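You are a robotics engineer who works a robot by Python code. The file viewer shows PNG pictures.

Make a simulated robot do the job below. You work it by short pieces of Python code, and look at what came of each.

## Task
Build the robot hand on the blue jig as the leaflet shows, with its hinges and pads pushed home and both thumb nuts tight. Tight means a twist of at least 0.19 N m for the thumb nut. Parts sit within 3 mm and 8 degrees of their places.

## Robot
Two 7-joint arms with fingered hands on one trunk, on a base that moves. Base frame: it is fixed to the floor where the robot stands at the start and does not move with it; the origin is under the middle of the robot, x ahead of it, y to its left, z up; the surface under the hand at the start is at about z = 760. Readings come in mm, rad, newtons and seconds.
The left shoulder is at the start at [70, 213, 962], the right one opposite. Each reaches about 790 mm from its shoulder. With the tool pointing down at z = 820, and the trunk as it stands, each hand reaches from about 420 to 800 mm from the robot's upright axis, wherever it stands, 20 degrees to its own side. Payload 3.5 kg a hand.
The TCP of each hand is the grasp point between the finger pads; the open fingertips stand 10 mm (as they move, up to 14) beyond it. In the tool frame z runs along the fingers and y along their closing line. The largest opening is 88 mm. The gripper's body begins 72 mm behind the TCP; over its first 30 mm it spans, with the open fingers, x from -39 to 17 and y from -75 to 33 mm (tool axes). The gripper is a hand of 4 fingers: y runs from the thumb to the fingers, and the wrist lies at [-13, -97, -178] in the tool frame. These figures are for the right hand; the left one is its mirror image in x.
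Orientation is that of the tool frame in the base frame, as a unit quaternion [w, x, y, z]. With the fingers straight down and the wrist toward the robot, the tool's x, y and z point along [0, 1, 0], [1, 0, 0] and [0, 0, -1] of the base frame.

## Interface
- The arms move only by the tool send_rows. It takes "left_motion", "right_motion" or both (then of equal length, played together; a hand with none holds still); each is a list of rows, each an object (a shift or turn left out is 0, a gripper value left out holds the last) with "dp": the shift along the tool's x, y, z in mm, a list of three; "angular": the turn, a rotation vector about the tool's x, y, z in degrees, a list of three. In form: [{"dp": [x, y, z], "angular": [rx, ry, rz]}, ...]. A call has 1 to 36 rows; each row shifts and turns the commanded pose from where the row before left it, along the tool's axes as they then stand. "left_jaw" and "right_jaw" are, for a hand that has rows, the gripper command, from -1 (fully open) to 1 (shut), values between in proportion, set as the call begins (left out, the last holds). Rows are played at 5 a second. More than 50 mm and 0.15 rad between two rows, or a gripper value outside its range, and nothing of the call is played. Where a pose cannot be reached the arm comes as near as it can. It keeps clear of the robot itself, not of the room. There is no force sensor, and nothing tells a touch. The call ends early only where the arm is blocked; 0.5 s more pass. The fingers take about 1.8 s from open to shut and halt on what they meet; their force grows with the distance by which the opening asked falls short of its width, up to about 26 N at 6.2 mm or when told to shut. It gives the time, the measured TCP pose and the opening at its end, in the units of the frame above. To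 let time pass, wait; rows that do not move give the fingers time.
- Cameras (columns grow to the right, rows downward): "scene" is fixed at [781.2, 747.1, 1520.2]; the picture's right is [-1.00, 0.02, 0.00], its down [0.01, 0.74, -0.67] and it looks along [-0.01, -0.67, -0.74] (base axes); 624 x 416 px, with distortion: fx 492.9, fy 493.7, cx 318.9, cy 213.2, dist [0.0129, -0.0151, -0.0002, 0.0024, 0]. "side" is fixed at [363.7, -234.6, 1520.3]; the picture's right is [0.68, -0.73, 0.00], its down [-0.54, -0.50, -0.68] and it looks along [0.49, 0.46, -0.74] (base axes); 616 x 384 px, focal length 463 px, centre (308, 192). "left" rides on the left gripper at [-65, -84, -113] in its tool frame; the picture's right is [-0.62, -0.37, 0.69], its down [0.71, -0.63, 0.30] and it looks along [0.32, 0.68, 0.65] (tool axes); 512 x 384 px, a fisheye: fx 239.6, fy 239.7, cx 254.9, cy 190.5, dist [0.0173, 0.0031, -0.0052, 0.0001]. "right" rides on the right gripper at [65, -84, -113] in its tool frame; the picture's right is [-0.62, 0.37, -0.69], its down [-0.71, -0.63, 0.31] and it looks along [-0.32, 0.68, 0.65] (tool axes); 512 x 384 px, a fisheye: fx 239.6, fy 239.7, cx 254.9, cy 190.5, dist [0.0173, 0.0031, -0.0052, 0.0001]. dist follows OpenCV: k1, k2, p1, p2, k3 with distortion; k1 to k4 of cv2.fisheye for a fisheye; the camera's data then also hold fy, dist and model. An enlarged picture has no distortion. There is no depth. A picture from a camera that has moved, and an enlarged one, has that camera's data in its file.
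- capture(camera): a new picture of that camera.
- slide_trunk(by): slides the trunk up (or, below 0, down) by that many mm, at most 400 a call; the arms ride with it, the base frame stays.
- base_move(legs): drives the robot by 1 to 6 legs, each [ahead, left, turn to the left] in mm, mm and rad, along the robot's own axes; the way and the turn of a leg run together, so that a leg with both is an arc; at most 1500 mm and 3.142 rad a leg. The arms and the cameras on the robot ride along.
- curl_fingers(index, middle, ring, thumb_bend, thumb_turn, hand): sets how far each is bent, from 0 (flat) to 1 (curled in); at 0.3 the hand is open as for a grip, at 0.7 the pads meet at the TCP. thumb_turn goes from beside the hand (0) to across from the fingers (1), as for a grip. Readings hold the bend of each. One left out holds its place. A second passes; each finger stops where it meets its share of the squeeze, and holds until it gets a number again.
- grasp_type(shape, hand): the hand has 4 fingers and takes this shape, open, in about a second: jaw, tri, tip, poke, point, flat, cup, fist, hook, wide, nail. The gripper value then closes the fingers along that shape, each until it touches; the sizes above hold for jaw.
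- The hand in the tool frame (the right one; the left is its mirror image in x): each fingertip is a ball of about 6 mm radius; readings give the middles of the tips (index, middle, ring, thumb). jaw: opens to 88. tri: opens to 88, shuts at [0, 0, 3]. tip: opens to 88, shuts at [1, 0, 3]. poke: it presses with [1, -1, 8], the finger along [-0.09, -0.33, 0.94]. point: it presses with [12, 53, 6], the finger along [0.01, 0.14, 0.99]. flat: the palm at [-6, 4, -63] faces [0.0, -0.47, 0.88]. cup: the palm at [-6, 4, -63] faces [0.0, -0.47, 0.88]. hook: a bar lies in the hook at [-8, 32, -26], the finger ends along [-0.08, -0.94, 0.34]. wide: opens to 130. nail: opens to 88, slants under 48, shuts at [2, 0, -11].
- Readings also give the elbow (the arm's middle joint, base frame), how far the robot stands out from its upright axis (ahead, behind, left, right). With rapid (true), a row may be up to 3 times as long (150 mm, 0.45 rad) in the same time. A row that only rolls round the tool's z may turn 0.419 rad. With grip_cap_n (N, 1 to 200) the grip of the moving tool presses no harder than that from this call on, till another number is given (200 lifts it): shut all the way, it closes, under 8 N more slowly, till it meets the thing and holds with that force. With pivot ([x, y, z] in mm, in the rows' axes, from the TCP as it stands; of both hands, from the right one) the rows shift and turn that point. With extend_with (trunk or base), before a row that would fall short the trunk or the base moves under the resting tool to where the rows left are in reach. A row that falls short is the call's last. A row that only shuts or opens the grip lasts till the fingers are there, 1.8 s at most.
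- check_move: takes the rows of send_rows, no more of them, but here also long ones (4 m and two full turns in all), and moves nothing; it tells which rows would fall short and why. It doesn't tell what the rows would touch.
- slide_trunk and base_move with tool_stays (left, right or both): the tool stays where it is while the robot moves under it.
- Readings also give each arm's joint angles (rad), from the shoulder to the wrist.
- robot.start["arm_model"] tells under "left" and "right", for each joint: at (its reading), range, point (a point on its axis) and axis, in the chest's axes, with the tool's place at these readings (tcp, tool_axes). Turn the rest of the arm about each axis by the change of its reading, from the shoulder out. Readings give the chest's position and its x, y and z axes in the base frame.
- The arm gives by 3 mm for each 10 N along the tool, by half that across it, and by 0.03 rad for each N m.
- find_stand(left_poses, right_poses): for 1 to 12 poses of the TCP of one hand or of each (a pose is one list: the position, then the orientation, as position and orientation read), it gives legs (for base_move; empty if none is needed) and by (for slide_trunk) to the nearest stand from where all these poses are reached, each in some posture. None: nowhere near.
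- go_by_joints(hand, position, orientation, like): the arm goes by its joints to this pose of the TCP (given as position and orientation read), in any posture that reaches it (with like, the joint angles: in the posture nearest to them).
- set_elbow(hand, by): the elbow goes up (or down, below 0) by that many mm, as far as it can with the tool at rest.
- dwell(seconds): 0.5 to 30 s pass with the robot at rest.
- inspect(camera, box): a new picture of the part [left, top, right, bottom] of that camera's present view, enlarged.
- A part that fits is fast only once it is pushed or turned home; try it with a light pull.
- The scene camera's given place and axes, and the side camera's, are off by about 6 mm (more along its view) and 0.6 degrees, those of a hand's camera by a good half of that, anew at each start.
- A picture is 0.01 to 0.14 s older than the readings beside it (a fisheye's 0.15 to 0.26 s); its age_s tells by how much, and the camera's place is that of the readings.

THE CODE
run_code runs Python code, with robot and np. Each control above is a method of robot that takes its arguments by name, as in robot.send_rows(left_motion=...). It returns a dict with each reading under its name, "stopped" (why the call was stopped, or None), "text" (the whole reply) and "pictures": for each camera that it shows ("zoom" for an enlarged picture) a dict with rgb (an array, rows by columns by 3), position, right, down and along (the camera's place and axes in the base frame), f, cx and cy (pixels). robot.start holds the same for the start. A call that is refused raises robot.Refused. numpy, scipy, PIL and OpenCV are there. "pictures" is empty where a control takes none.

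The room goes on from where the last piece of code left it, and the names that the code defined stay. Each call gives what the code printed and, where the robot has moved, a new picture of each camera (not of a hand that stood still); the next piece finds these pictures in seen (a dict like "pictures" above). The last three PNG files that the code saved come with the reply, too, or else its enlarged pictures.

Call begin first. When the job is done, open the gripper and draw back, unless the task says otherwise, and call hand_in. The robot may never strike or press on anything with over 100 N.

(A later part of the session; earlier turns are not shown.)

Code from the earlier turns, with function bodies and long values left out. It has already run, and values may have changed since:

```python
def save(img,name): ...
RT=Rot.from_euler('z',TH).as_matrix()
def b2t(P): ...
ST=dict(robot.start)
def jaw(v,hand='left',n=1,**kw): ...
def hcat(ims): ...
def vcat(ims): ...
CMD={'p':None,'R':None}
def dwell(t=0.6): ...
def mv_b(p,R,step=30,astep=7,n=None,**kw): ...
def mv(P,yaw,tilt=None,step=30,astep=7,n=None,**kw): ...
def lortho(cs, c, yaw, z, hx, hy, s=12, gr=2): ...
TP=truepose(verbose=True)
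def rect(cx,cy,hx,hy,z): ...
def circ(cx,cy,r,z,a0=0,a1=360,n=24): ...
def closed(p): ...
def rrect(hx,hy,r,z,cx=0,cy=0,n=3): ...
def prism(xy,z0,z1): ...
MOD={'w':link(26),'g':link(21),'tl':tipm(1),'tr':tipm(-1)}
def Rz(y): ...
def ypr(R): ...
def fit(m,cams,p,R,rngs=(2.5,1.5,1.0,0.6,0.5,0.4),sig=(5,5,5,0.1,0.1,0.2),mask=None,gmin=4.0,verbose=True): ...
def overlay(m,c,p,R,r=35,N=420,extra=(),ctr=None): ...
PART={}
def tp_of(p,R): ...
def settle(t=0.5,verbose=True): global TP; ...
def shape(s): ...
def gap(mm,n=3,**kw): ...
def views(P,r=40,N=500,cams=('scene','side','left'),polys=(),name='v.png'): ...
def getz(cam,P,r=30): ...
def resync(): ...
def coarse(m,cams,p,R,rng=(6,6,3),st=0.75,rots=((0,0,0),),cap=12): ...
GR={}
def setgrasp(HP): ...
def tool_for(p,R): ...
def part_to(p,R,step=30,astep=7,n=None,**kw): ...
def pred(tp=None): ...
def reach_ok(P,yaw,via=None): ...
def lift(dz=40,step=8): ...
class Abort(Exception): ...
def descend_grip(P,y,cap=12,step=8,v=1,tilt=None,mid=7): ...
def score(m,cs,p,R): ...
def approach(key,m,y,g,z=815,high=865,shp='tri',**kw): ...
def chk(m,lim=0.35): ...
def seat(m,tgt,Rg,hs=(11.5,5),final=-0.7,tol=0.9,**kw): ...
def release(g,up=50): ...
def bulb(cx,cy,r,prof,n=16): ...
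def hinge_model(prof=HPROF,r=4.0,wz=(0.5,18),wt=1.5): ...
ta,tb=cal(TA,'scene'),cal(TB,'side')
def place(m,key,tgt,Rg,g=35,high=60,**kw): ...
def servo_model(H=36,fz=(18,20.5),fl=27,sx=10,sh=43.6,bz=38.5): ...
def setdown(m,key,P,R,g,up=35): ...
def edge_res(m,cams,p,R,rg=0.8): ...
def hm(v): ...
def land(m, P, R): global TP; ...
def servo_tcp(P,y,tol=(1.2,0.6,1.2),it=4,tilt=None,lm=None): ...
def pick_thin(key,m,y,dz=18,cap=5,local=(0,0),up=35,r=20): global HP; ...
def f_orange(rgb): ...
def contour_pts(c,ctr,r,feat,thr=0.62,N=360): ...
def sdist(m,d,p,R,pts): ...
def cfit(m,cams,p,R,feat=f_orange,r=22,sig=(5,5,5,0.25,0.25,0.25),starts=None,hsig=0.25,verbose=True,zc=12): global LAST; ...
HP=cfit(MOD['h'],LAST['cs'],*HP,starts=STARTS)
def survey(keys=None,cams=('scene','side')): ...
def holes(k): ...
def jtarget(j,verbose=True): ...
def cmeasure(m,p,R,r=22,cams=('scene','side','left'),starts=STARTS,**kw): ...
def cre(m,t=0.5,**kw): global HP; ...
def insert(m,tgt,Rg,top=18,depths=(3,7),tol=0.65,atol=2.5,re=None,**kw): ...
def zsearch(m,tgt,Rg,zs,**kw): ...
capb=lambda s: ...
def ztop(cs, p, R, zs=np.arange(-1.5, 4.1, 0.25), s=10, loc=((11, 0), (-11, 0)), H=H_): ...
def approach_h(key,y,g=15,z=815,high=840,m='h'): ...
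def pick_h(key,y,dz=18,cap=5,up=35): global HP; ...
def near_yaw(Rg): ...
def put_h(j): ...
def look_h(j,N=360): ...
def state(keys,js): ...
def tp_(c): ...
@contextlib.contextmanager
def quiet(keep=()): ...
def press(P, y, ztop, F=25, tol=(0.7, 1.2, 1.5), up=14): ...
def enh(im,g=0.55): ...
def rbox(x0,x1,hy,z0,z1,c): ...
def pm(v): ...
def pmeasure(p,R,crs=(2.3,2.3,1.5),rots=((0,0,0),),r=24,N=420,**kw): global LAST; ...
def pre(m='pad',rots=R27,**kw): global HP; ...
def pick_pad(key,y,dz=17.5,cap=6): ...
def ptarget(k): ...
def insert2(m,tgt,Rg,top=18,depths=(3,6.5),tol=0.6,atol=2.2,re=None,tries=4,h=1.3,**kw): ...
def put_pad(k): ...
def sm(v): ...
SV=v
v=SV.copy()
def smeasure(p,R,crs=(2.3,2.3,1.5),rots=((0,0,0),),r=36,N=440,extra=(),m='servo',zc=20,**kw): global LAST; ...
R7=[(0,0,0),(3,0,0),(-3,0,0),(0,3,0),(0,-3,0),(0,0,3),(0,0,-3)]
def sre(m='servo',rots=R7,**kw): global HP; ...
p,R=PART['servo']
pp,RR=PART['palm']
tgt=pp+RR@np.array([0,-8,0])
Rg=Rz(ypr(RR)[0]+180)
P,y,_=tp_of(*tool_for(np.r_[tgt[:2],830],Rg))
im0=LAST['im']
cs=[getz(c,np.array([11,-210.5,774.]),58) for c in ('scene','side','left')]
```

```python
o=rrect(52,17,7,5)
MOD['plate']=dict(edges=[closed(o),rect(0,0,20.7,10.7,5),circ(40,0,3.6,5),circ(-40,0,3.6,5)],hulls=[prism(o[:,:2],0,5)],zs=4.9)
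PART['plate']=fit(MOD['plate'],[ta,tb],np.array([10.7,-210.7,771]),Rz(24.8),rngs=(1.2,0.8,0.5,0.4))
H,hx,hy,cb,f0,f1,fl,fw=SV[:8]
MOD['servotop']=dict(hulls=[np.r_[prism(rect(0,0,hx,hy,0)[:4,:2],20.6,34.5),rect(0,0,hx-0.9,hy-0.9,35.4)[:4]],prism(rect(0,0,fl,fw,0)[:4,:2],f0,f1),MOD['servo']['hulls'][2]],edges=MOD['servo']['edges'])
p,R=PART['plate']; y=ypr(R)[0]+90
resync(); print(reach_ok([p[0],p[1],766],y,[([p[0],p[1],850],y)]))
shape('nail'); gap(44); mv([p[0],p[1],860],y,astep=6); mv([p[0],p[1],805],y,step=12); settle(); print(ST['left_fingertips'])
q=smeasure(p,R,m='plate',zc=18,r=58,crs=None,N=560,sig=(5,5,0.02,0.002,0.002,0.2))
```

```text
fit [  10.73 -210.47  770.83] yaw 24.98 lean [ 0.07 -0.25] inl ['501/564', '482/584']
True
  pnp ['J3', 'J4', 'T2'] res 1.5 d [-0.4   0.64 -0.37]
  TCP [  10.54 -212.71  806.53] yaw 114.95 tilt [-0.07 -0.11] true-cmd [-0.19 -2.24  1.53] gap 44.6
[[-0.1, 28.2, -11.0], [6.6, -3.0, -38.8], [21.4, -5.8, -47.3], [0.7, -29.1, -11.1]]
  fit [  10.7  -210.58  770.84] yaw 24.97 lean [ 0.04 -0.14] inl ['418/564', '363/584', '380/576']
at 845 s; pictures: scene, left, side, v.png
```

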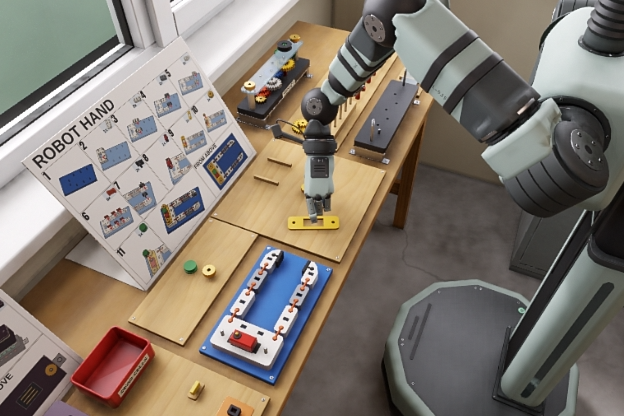

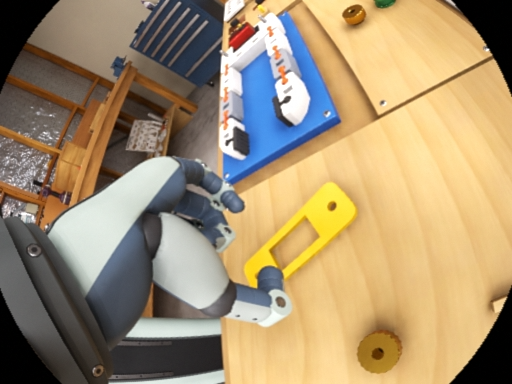

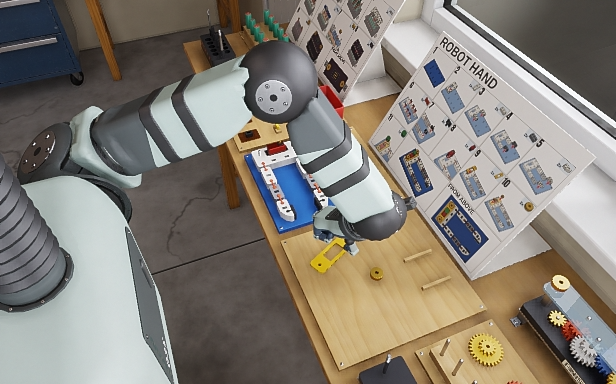

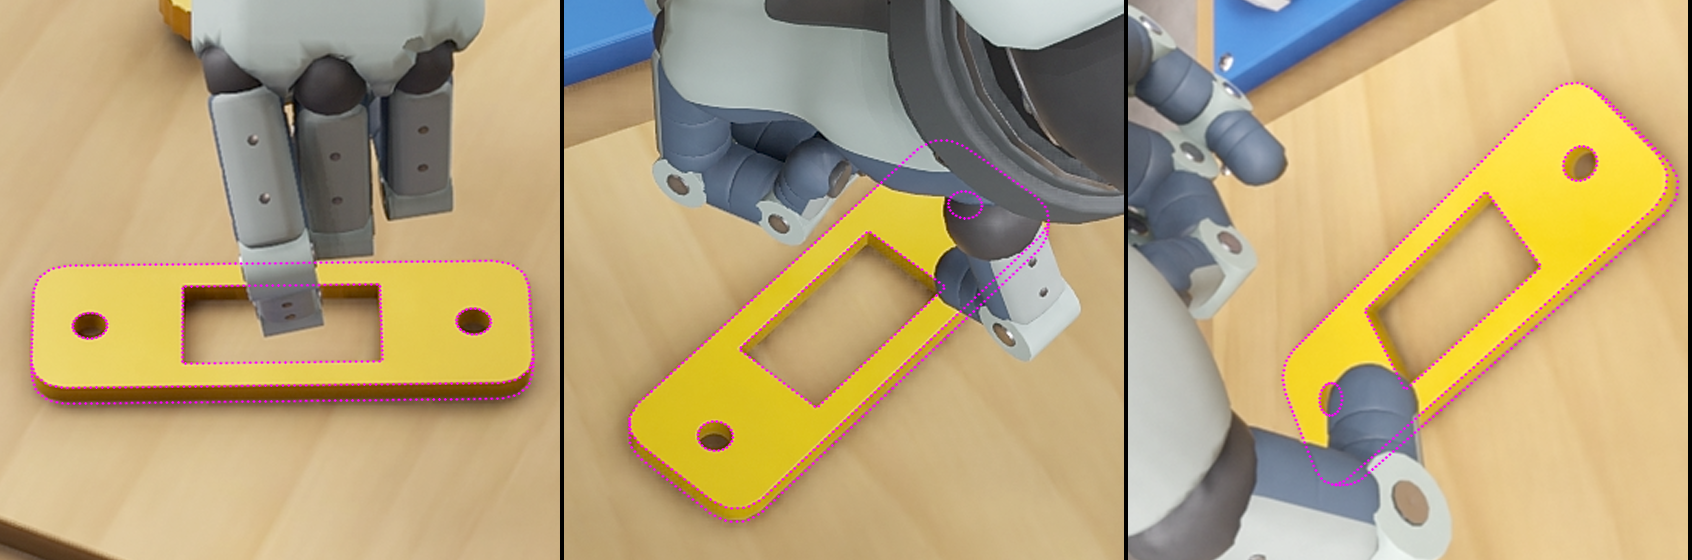

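```python
p,R=PART['plate']; y=ypr(R)[0]+90
resync(); mv([p[0],p[1],775],y,step=8); servo_tcp([p[0],p[1],775],y,tol=(0.7,1,2)); resync(); c=b2t(CMD['p'])
for z in (770,767.5,765.5,763.5,761.5):
    mv([c[0],c[1],z],y,step=3); settle(0.5,False); d=(TP[0]-CMD['p'])@RT; print(z,b2t(TP[0]),d,ST['left_fingertips'][0],ST['left_fingertips'][3])
    if d[2]>1.6: break
views(p+[0,0,6],50,520)
```

```text
tcp err (tool axes) [-0.2  -0.35  0.59]
770 [  10.99 -211.    769.69] [-0.06 -0.29 -0.31] [-0.1, 28.2, -11.0] [0.7, -29.1, -11.1]
767.5 [  10.32 -210.37  768.33] [-0.74  0.33  0.83] [-0.1, 28.2, -11.0] [0.7, -29.1, -11.1]
765.5 [  10.92 -210.4   765.16] [-0.14  0.3  -0.34] [-0.1, 28.2, -11.0] [0.7, -29.1, -11.1]
763.5 [  10.8  -210.51  765.08] [-0.25  0.19  1.58] [-0.1, 28.2, -11.0] [0.2, -29.0, -11.8]
761.5 [  10.63 -209.85  765.  ] [-0.43  0.85  3.5 ] [-0.1, 28.2, -11.0] [-0.2, -29.2, -11.2]
at 854 s; pictures: scene, left, side, v.png
```

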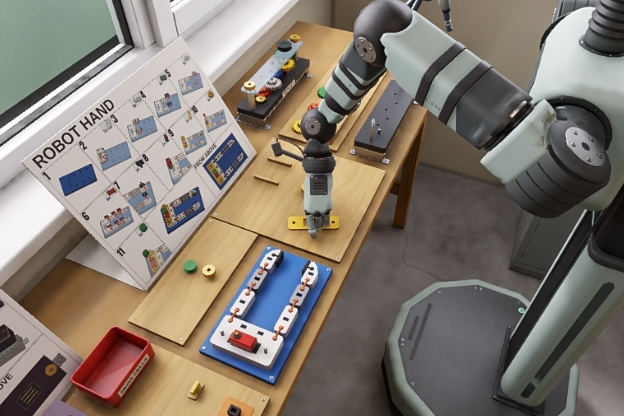

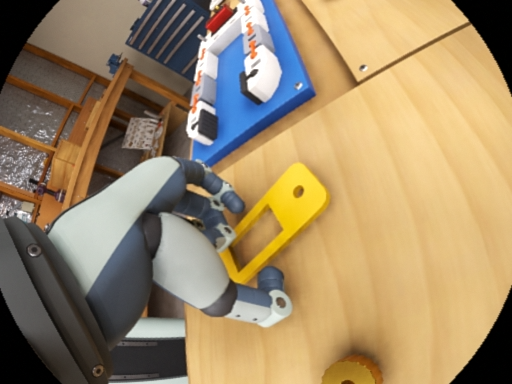

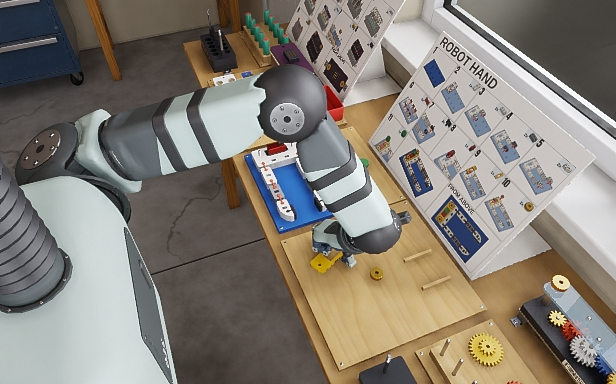

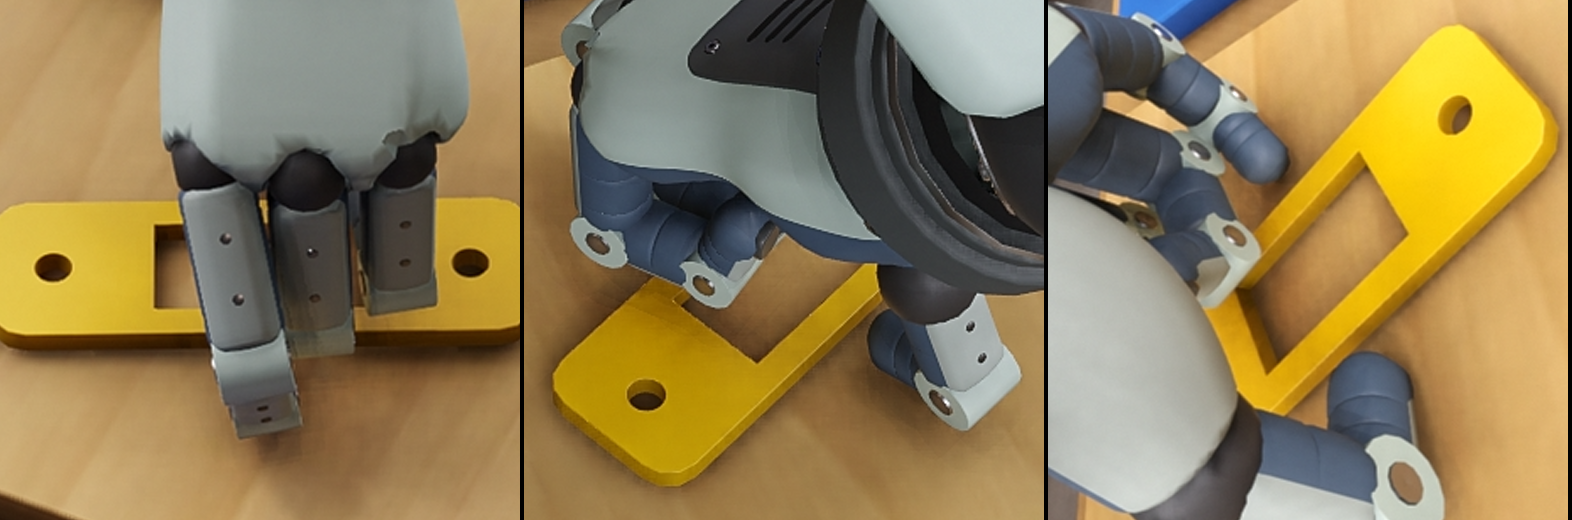

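```python
mv([c[0],c[1],764.3],y,step=3); settle(0.5,False)
jaw(1,n=2,grip_cap_n=5); settle(0.6); print(ST['left_fingertips'])
im0=views(p+[0,0,6],50,400,name=None)
setgrasp(PART['plate']); lift(16,step=8); sre('plate',zc=3,r=56,crs=(3,3,2.3),rots=[(a,b,0) for a in(-4,0,4) for b in (-4,0,4)])
save(vcat([im0,LAST['im']]),'v.png')
```

```text
pnp ['J4', 'T2'] res 0.5 d [0.42 0.23 0.64]
  TCP [  10.91 -210.7   766.14] yaw 115.05 tilt [0.34 0.37] true-cmd [-0.14  0.01  1.84] gap 28.6
[[-2.4, 19.9, -9.6], [7.2, -3.1, -47.1], [21.6, -4.3, -54.1], [-1.1, -22.0, -10.5]]
  fit [  11.59 -211.98  783.38] yaw 24.30 lean [5.3  4.14] inl ['114/584', '77/584', '133/576']
     TCP [  10.08 -210.29  780.96] yaw 115.0 tilt [0.35 0.38] true-cmd [-0.84  0.41 -1.18] in hand [-0.64 -2.19 -2.41] gap 27.4
Traceback (most recent call last):
  File "code86", line 5, in <module>
    setgrasp(PART['plate']); lift(16,step=8); sre('plate',zc=3,r=56,crs=(3,3,2.3),rots=[(a,b,0) for a in(-4,0,4) for b in (-4,0,4)])
                                              ~~~^^^^^^^^^^^^^^^^^^^^^^^^^^^^^^^^^^^^^^^^^^^^^^^^^^^^^^^^^^^^^^^^^^^^^^^^^^^^^^^^^^^
  File "code81", line 14, in sre
    if sorted(score(m,LAST['cs'],*HP))[-2]<0.25: raise Abort('poor fit')
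                                                 ^^^^^^^^^^^^^^^^^^^^^^^
Abort: poor fit
at 858 s; pictures: scene, left, side, v.png
```

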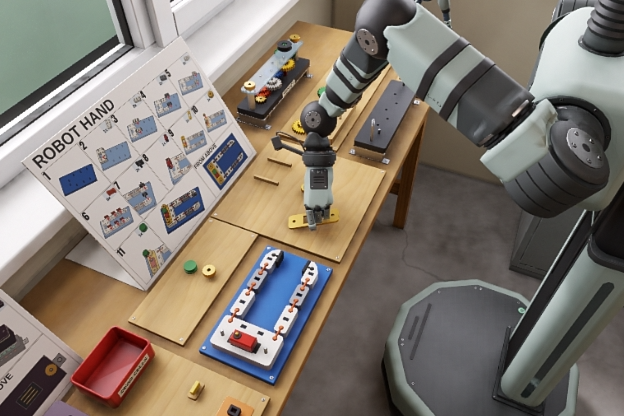

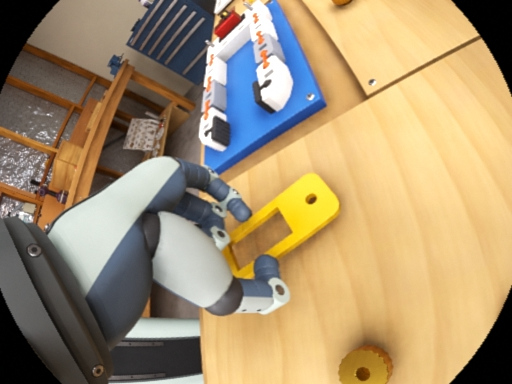

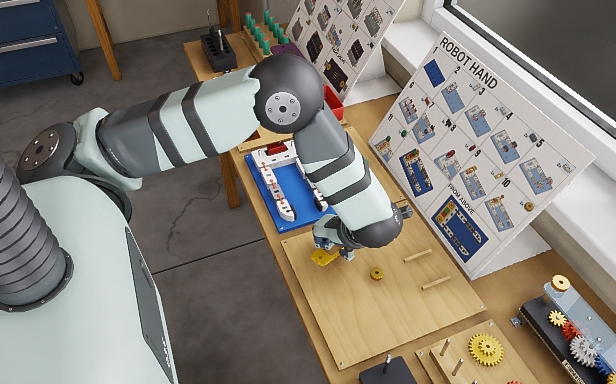

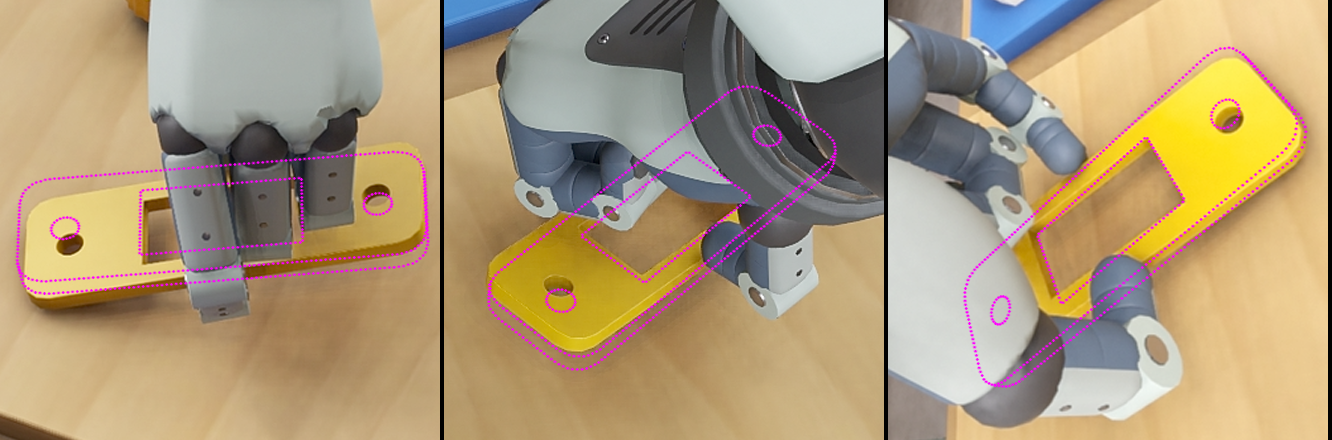

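```python
p0_,R0_=HP; ax=Rz(25)[:,1]
best=smeasure(np.array([10.5,-211,783.]),Rz(24.5),m='plate',zc=3,r=56,crs=(3,3,3.8),rots=[tuple(ax*a) for a in (8,11,14,17)],sig=(5,5,5,0.3,0.3,0.3)); im0=LAST['im']
dwell(2); smeasure(*best,m='plate',zc=3,r=56,crs=None,sig=(5,5,5,0.3,0.3,0.3))
resync(); c=b2t(CMD['p']); mv([c[0],c[1],766],y,step=3); settle()
q=smeasure(np.array([10.5,-211,771.]),Rz(24.5),m='plate',zc=3,r=56,crs=(3,3,1.5),rots=[tuple(ax*a) for a in (0,3,6)])
save(vcat([im0,LAST['im']]),'v.png')
```

```text
fit [  10.03 -211.35  783.43] yaw 24.39 lean [11.94  6.05] inl ['277/580', '240/584', '269/556']
  fit [  10.04 -211.31  783.39] yaw 24.44 lean [11.83  5.84] inl ['280/580', '231/584', '271/556']
  pnp ['J4', 'T2'] res 0.5 d [0.44 0.36 0.18]
  TCP [  10.69 -211.23  768.18] yaw 115.00 tilt [ 0.22 -0.47] true-cmd [ 0.61 -0.94  2.18] gap 27.6
  fit [  12.36 -211.43  770.84] yaw 25.86 lean [ 0.12 -0.06] inl ['337/564', '235/584', '239/576']
at 862 s; pictures: scene, left, side, v.png
```

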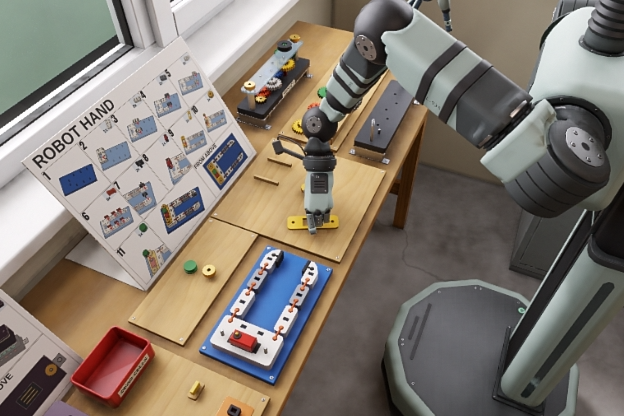

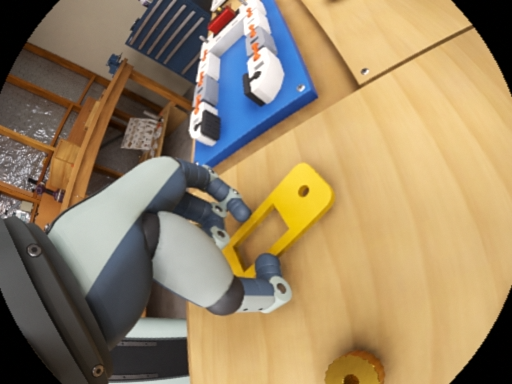

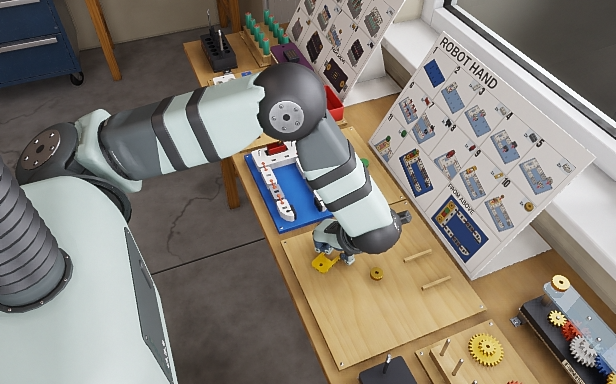

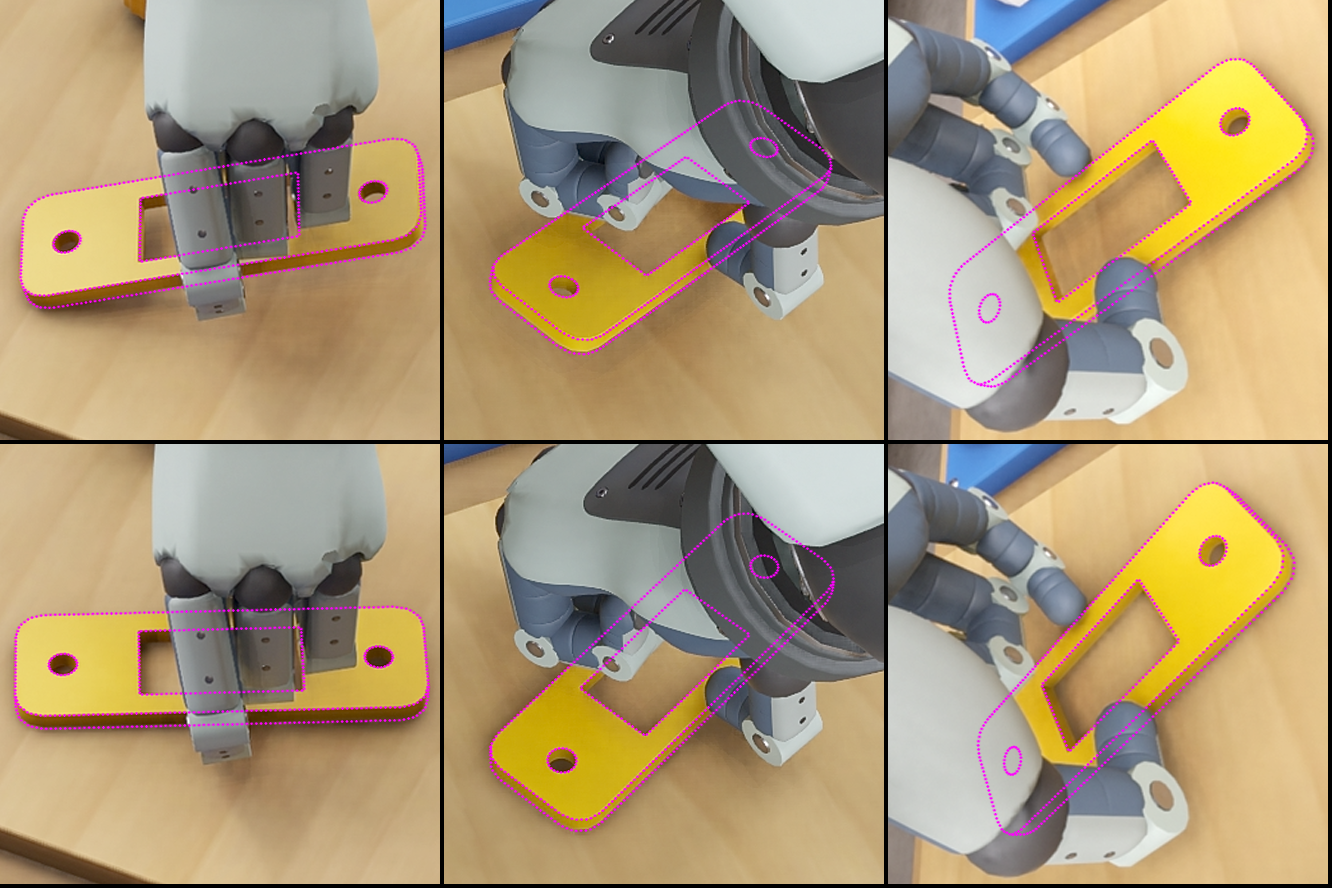

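```python
gap(45); settle(0.5,False); resync(); mv_b(TP[0]+[0,0,45],TP[1],step=6); shape('tri'); gap(44); settle(0.5,False)
PART['plate']=smeasure(*q,m='plate',zc=3,r=56,crs=(3,3,0),rots=[(0,0,a) for a in(-2,0,2)],sig=(5,5,0.1,0.002,0.002,0.2)); p,R=PART['plate']; y=ypr(R)[0]+90
P=p+R@np.array([0,1.5,0])
resync(); mv([P[0],P[1],788],y,step=8); servo_tcp([P[0],P[1],788],y,tol=(0.8,1,2)); resync(); c=b2t(CMD['p'])
for z in (781,778.5,776.5,775):
    mv([c[0],c[1],z],y,step=3); settle(0.5,False); d=(TP[0]-CMD['p'])@RT; print(z,b2t(TP[0]),d,ST['left_fingertips'])
    if d[2]>2.2: break
jaw(1,n=2,grip_cap_n=14); settle(0.6); print(ST['left_fingertips'])
q=smeasure(p,R,m='plate',zc=3,r=56,crs=(4,4,1.5),rots=R7); im0=LAST['im']
setgrasp(q); lift(18,step=5); settle(0.8,False); ax=R[:,1]
HP=smeasure(*pred(),m='plate',zc=3,r=56,crs=(3,3,3.8),rots=[tuple(ax*a) for a in (-8,-4,0,4,8)],sig=(5,5,5,0.3,0.3,0.3)); setgrasp(HP); print(GR['p'],ST['left_fingertips'])
save(vcat([im0,LAST['im']]),'v.png')
```

```text
fit [  11.97 -210.85  770.82] yaw 25.94 lean [ 0.11 -0.08] inl ['399/564', '367/584', '317/576']
  tcp err (tool axes) [0.63 0.53 0.34]
781 [  11.8  -208.46  781.07] [1.29 0.85 0.07] [[-7.2, 28.1, 3.5], [8.0, 29.6, 3.2], [21.2, -6.5, -47.2], [-0.6, -29.1, 2.7]]
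778.5 [  11.85 -208.19  778.93] [1.34 1.12 0.43] [[-7.2, 28.1, 3.5], [7.3, 28.6, 2.2], [21.2, -6.5, -47.2], [-0.6, -29.1, 2.7]]
776.5 [  12.18 -207.77  778.87] [1.66 1.53 2.37] [[-7.2, 28.1, 3.5], [7.3, 28.6, 2.2], [21.2, -6.5, -47.2], [0.8, -29.2, 1.8]]
  pnp ['J4', 'T2'] res 0.5 d [ 0.61 -1.43 -0.79]
  TCP [  12.37 -206.94  779.51] yaw 116.07 tilt [-0.33 -0.27] true-cmd [1.85 2.37 3.01] gap 28.5
[[-7.9, 20.4, 4.3], [7.6, 19.4, 4.0], [21.2, -6.5, -47.2], [0.1, -26.1, 2.8]]
  fit [  11.85 -210.59  770.68] yaw 26.78 lean [ 0.58 -0.19] inl ['345/564', '232/584', '156/576']
  fit [  14.15 -215.18  779.76] yaw 26.87 lean [ 9.12 -1.57] inl ['69/584', '264/584', '222/556']
[ 2.15 -6.93 13.5 ] [[-8.3, 2.2, 3.7], [7.3, 2.8, 4.6], [21.4, -6.7, -45.9], [-0.3, -6.1, 2.7]]
at 879 s; pictures: scene, left, side, v.png
```

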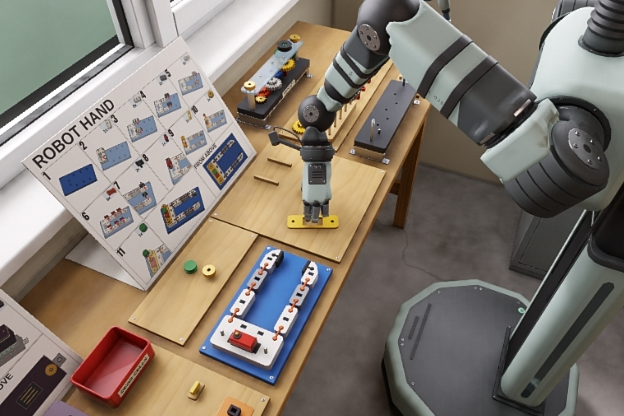

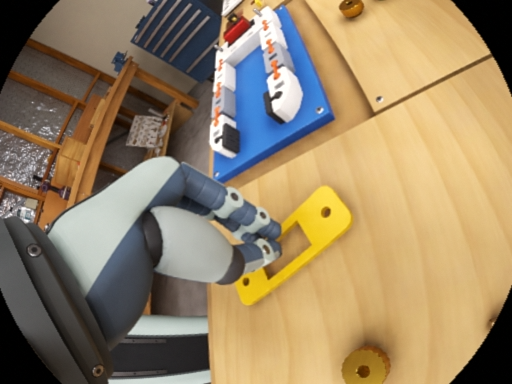

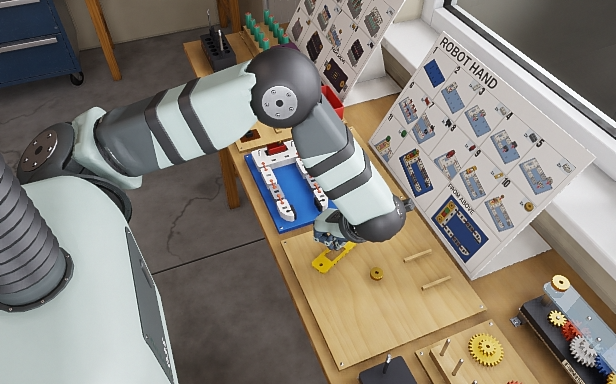

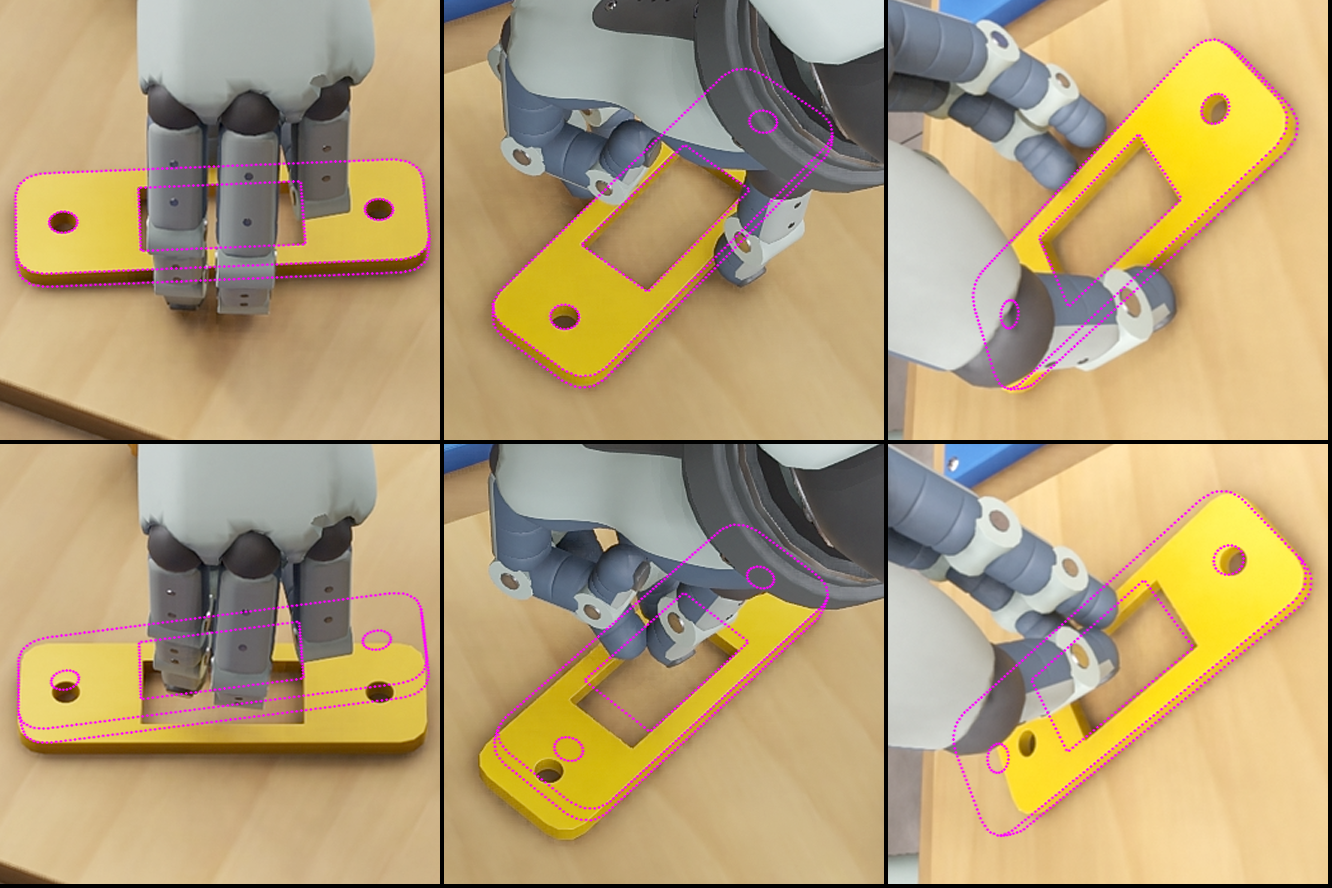

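```python
resync(); mv_b(TP[0]+[0,0,25],TP[1],step=8); shape('nail'); gap(44); settle(0.5,False)
PART['plate']=smeasure(np.array([13,-214,771.]),Rz(25),m='plate',zc=3,r=56,crs=(6,6,0),rots=[(0,0,a) for a in(-4,-2,0,2,4)],sig=(5,5,0.1,0.002,0.002,0.2)); p,R=PART['plate']; y=ypr(R)[0]+90
assert max(score('plate',LAST['cs'],p,R))>0.5
P=p+R@np.array([-1.5,0,0])
resync(); mv([P[0],P[1],772],y,step=8); servo_tcp([P[0],P[1],772],y,tol=(0.7,1,2)); resync(); c=b2t(CMD['p'])
mv([c[0],c[1],763.8],y,step=3); settle(0.5)
jaw(1,n=2,grip_cap_n=5); settle(0.6); print(ST['left_fingertips'])
q=smeasure(p,R,m='plate',zc=3,r=56,crs=(3,3,1.5),rots=R7); im0=LAST['im']
setgrasp(q); lift(32,step=8); settle(0.8,False); ax=R[:,1]
HP=smeasure(*pred(),m='plate',zc=3,r=56,crs=(3,3,3.8),rots=[tuple(ax*a) for a in (-8,-4,0,4,8,12,16,20)],sig=(5,5,5,0.3,0.3,0.3)); setgrasp(HP); print(GR['p'],ST['left_fingertips'])
save(vcat([im0,LAST['im']]),'v.png')
```

```text
fit [  13.04 -212.72  770.9 ] yaw 24.09 lean [0. 0.] inl ['375/564', '384/584', '371/576']
  tcp err (tool axes) [-0.21  0.03 -0.54]
  pnp ['J4', 'T2'] res 0.4 d [ 0.25 -0.08 -0.99]
  TCP [  12.36 -213.34  765.71] yaw 114.04 tilt [-0.01 -0.34] true-cmd [ 0.51 -0.13  1.91] gap 44.4
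  pnp ['J4', 'T2'] res 0.3 d [ 0.25  0.08 -0.89]
  TCP [  11.98 -213.8   766.11] yaw 114.02 tilt [ 0.08 -0.32] true-cmd [ 0.13 -0.58  2.31] gap 28.1
[[-2.3, 20.3, -9.6], [6.9, -2.4, -48.0], [21.3, -5.2, -53.4], [-2.9, -22.0, -11.1]]
  fit [  14.01 -213.88  770.92] yaw 23.81 lean [ 0.04 -0.13] inl ['325/564', '240/584', '244/576']
  fit [  13.19 -214.1   800.06] yaw 24.00 lean [5.06 3.12] inl ['312/584', '214/584', '307/576']
[-1.19 -0.86 -2.7 ] [[-2.3, 20.3, -9.6], [6.9, -2.4, -48.0], [21.3, -5.2, -53.4], [-2.9, -22.0, -11.1]]
at 892 s; pictures: scene, left, side, v.png
```

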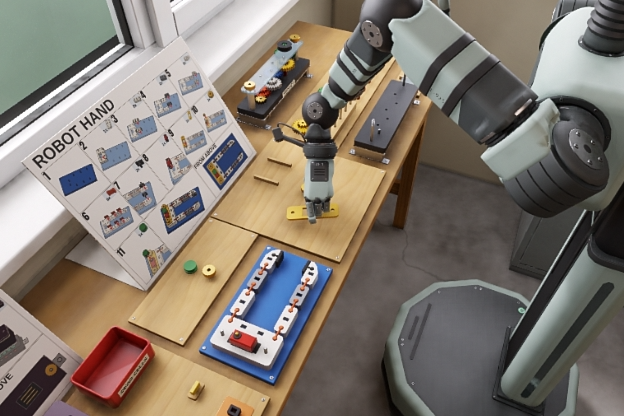

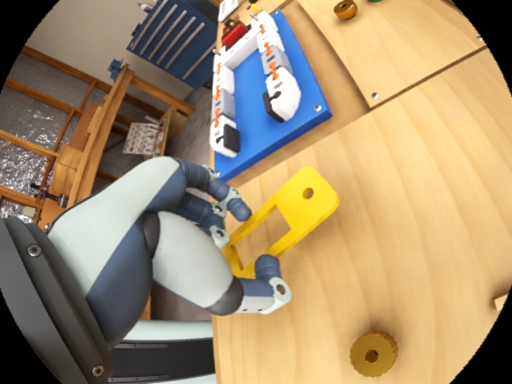

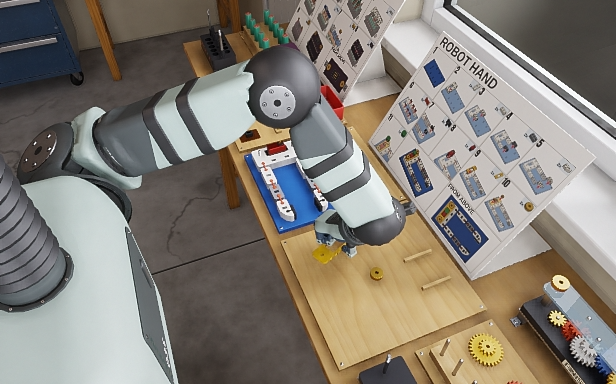

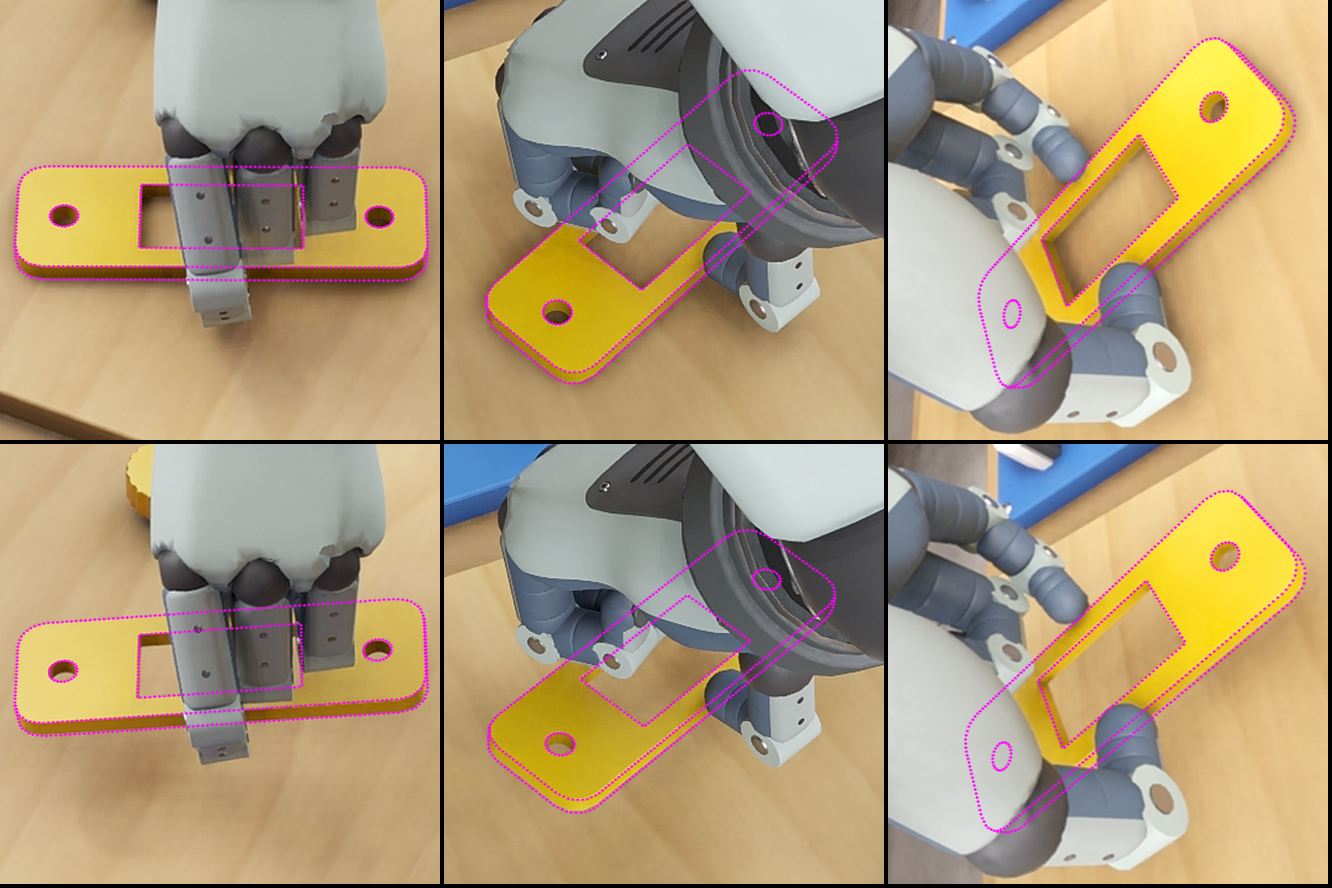

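```python
def plre(m='plate',**kw):
    ax=pred()[1][:,1]; sre('plate',zc=3,r=56,rots=[tuple(ax*a) for a in (-4,-2,0,2,4)]+[(0,0,2),(0,0,-2)],sig=(5,5,5,0.3,0.3,0.3),**kw)
survey(['palm']); pp,RR=PART['palm']; ts_=pp+RR@np.array([0,-8,0]); ts_[2]=774.5
cs=[getz(c,ts_+[0,0,25],34) for c in ('scene','side')]
PART['servo']=fit(MOD['servotop'],cs,ts_,Rz(0.9),rngs=(1.2,0.8,0.6,0.5),sig=(1,1,1,0.002,0.002,0.05))
part_to(HP[0]+[0,0,2],Rz(24),astep=3); dwell(2); plre()
tgt=(ts_+PART['servo'][0])/2; tgt[2]=795.1; Rg=Rz((ypr(RR)[0]+180+ypr(PART['servo'][1])[0])/2); print(tgt,ypr(Rg)[0])
P,y,_=tp_of(*tool_for(np.r_[tgt[:2],830],Rg)); assert reach_ok(P-[0,0,36],y,[(P,y)])
part_to([HP[0][0],HP[0][1],832],Rz(24),step=8); part_to([0,-20,832],Rg,step=14,astep=4); plre()
part_to(np.r_[tgt[:2],832],Rg,step=12); plre()
```

```text
palm  fit [  0.    79.96 774.02] yaw -179.12 lean [-0.01 -0.03] inl ['683/757', '512/757']
  fit [  0.09  87.82 774.44] yaw 0.81 lean [0.02 0.02] inl ['178/274', '156/289']
  fit [  13.5  -214.01  802.71] yaw 24.33 lean [0.99 0.93] inl ['266/564', '192/584', '306/556']
     TCP [  12.32 -213.33  799.59] yaw 114.0 tilt [-0.64 -5.97] true-cmd [0.32 0.31 0.33] in hand [-1.12 -1.06 -3.04] gap 27.6
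[ -0.01  87.89 795.1 ] 0.8406712856243591
  fit [ -1.62 -18.1  830.03] yaw 0.35 lean [ 4.11 -1.7 ] inl ['293/584', '346/584', '269/556']
     TCP [ -1.98 -17.   826.89] yaw 90.7 tilt [-1.2  -7.65] true-cmd [-1.24  1.89 -1.97] in hand [-0.76 -1.04 -3.09] gap 28.4
  fit [  0.98  86.98 830.9 ] yaw 0.99 lean [1.25 1.1 ] inl ['288/580', '389/584', '262/556']
     TCP [  0.85  88.04 827.71] yaw 91.2 tilt [  0.56 -11.63] true-cmd [ 1.   -0.86 -1.1 ] in hand [-0.75 -1.09 -3.09] gap 28.4
at 903 s; pictures: scene, left, side, v.png
```

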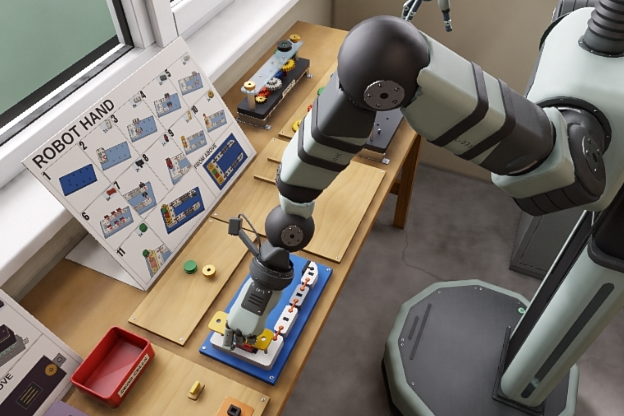

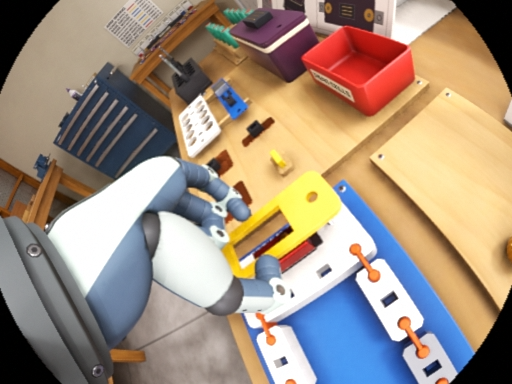

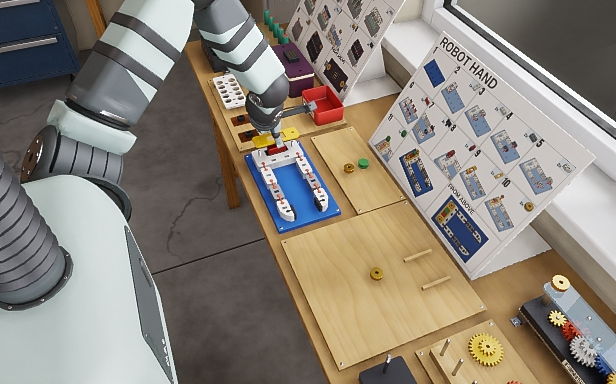

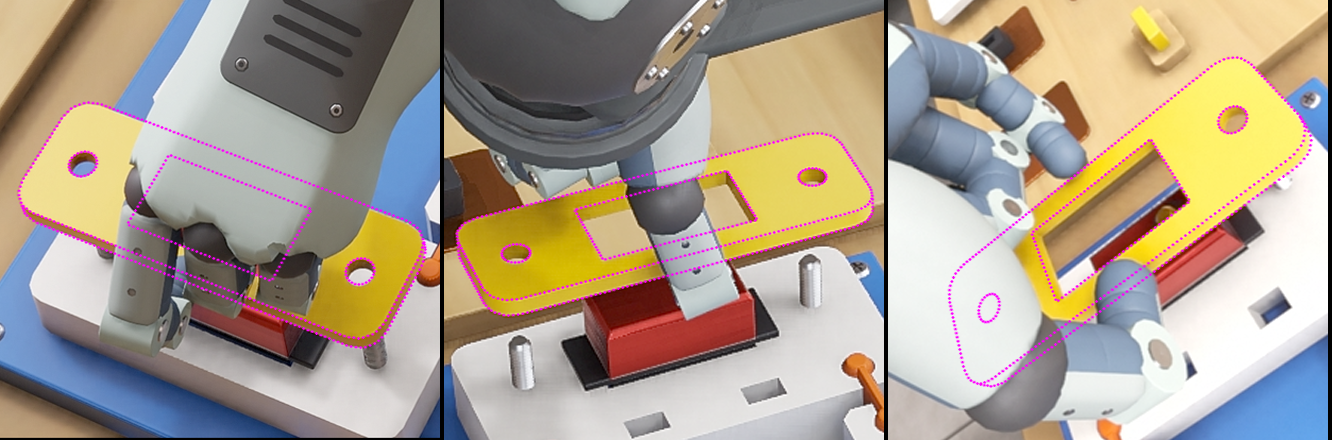

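```python
part_to(np.r_[tgt[:2],814],Rg,step=6); plre()
with quiet(('fit','caught')): insert2('plate',tgt,Rg,top=15,re=plre,depths=(3,6.5,10),tol=0.7,atol=1.8,h=1.5)
```

```text
fit [ -0.39  88.04 814.89] yaw 0.57 lean [ 0.4  -0.01] inl ['282/580', '367/580', '301/556']
     TCP [ -0.4   89.1  811.83] yaw 90.8 tilt [ -0.53 -12.49] true-cmd [-0.33  0.1   1.01] in hand [-0.66 -1.03 -2.99] gap 28.4
  fit [  0.43  87.78 811.61] yaw 1.04 lean [ 0.2  -0.26] inl ['269/580', '388/580', '297/556']
  fit [  1.12  87.72 807.14] yaw 0.78 lean [ 1.02 -1.05] inl ['316/580', '362/584', '289/556']
  fit [  0.15  88.52 804.44] yaw 0.78 lean [-0.26  0.28] inl ['310/580', '341/580', '288/556']
  fit [ -0.8   88.28 800.38] yaw 0.81 lean [-0.07 -0.39] inl ['289/580', '331/580', '247/556']
     TCP [  0.15  89.24 801.48] yaw 91.3 tilt [  0.78 -14.07] true-cmd [0.02 0.3  1.35] in hand [-0.71 -0.77 -2.86] gap 28.5
  fit [ -0.8   88.28 800.38] yaw 0.81 lean [-0.07 -0.39] inl ['289/580', '331/580', '247/556']
     TCP [ -0.79  88.95 797.32] yaw 91.3 tilt [  0.29 -13.8 ] true-cmd [-0.76  0.32  0.17] in hand [-0.71 -0.68 -2.97] gap 27.6
at 910 s; pictures: scene, left, side, v.png
```

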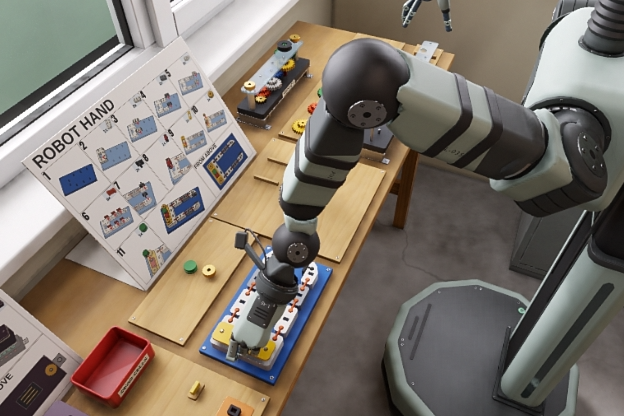

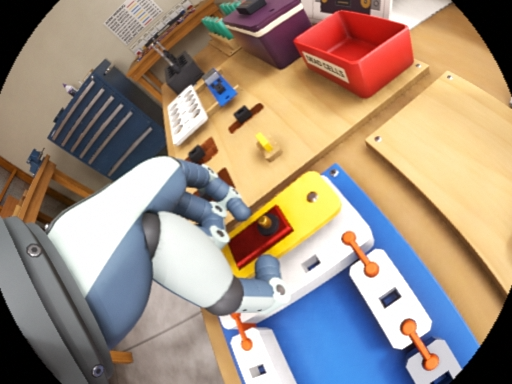

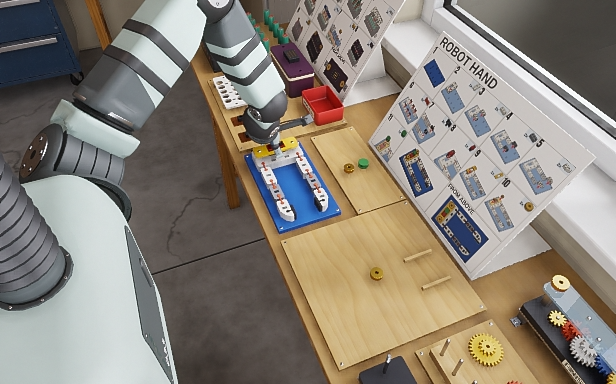

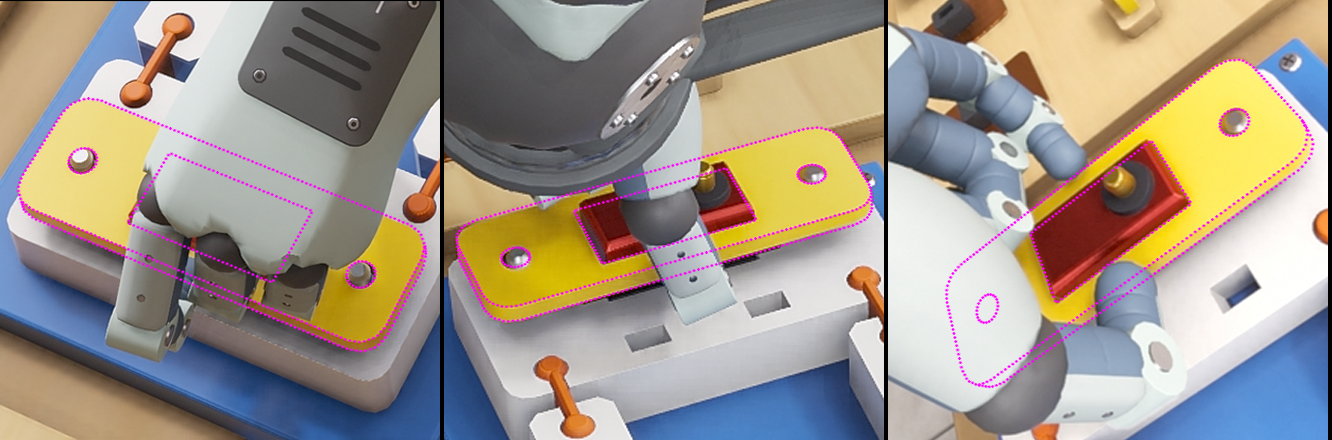

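```python
part_to(tgt+[0,0,1.5],Rg,step=2); plre()
gap(44); settle(0.5,False); resync(); mv_b(TP[0]+[0,0,60],TP[1],step=8); c=b2t(CMD['p']); mv([0,20,890],30,astep=6); shape('tip'); settle(0.5,False)
PART['plate']=smeasure(tgt,Rg,m='plate',zc=5,r=56,crs=(1.5,1.5,2.3),N=560)
```

```text
fit [  0.74  88.59 795.69] yaw -0.90 lean [-0.31  1.5 ] inl ['185/580', '307/580', '214/556']
     TCP [  0.56  88.7  793.08] yaw 91.3 tilt [  0.83 -13.98] true-cmd [ 0.57  0.16 -0.45] in hand [-0.8  -0.15 -2.49] gap 27.4
  fit [  0.62  88.14 794.83] yaw 0.18 lean [ 0.45 -1.18] inl ['452/580', '254/580', '214/560']
at 920 s; pictures: scene, left, side, v.png
```

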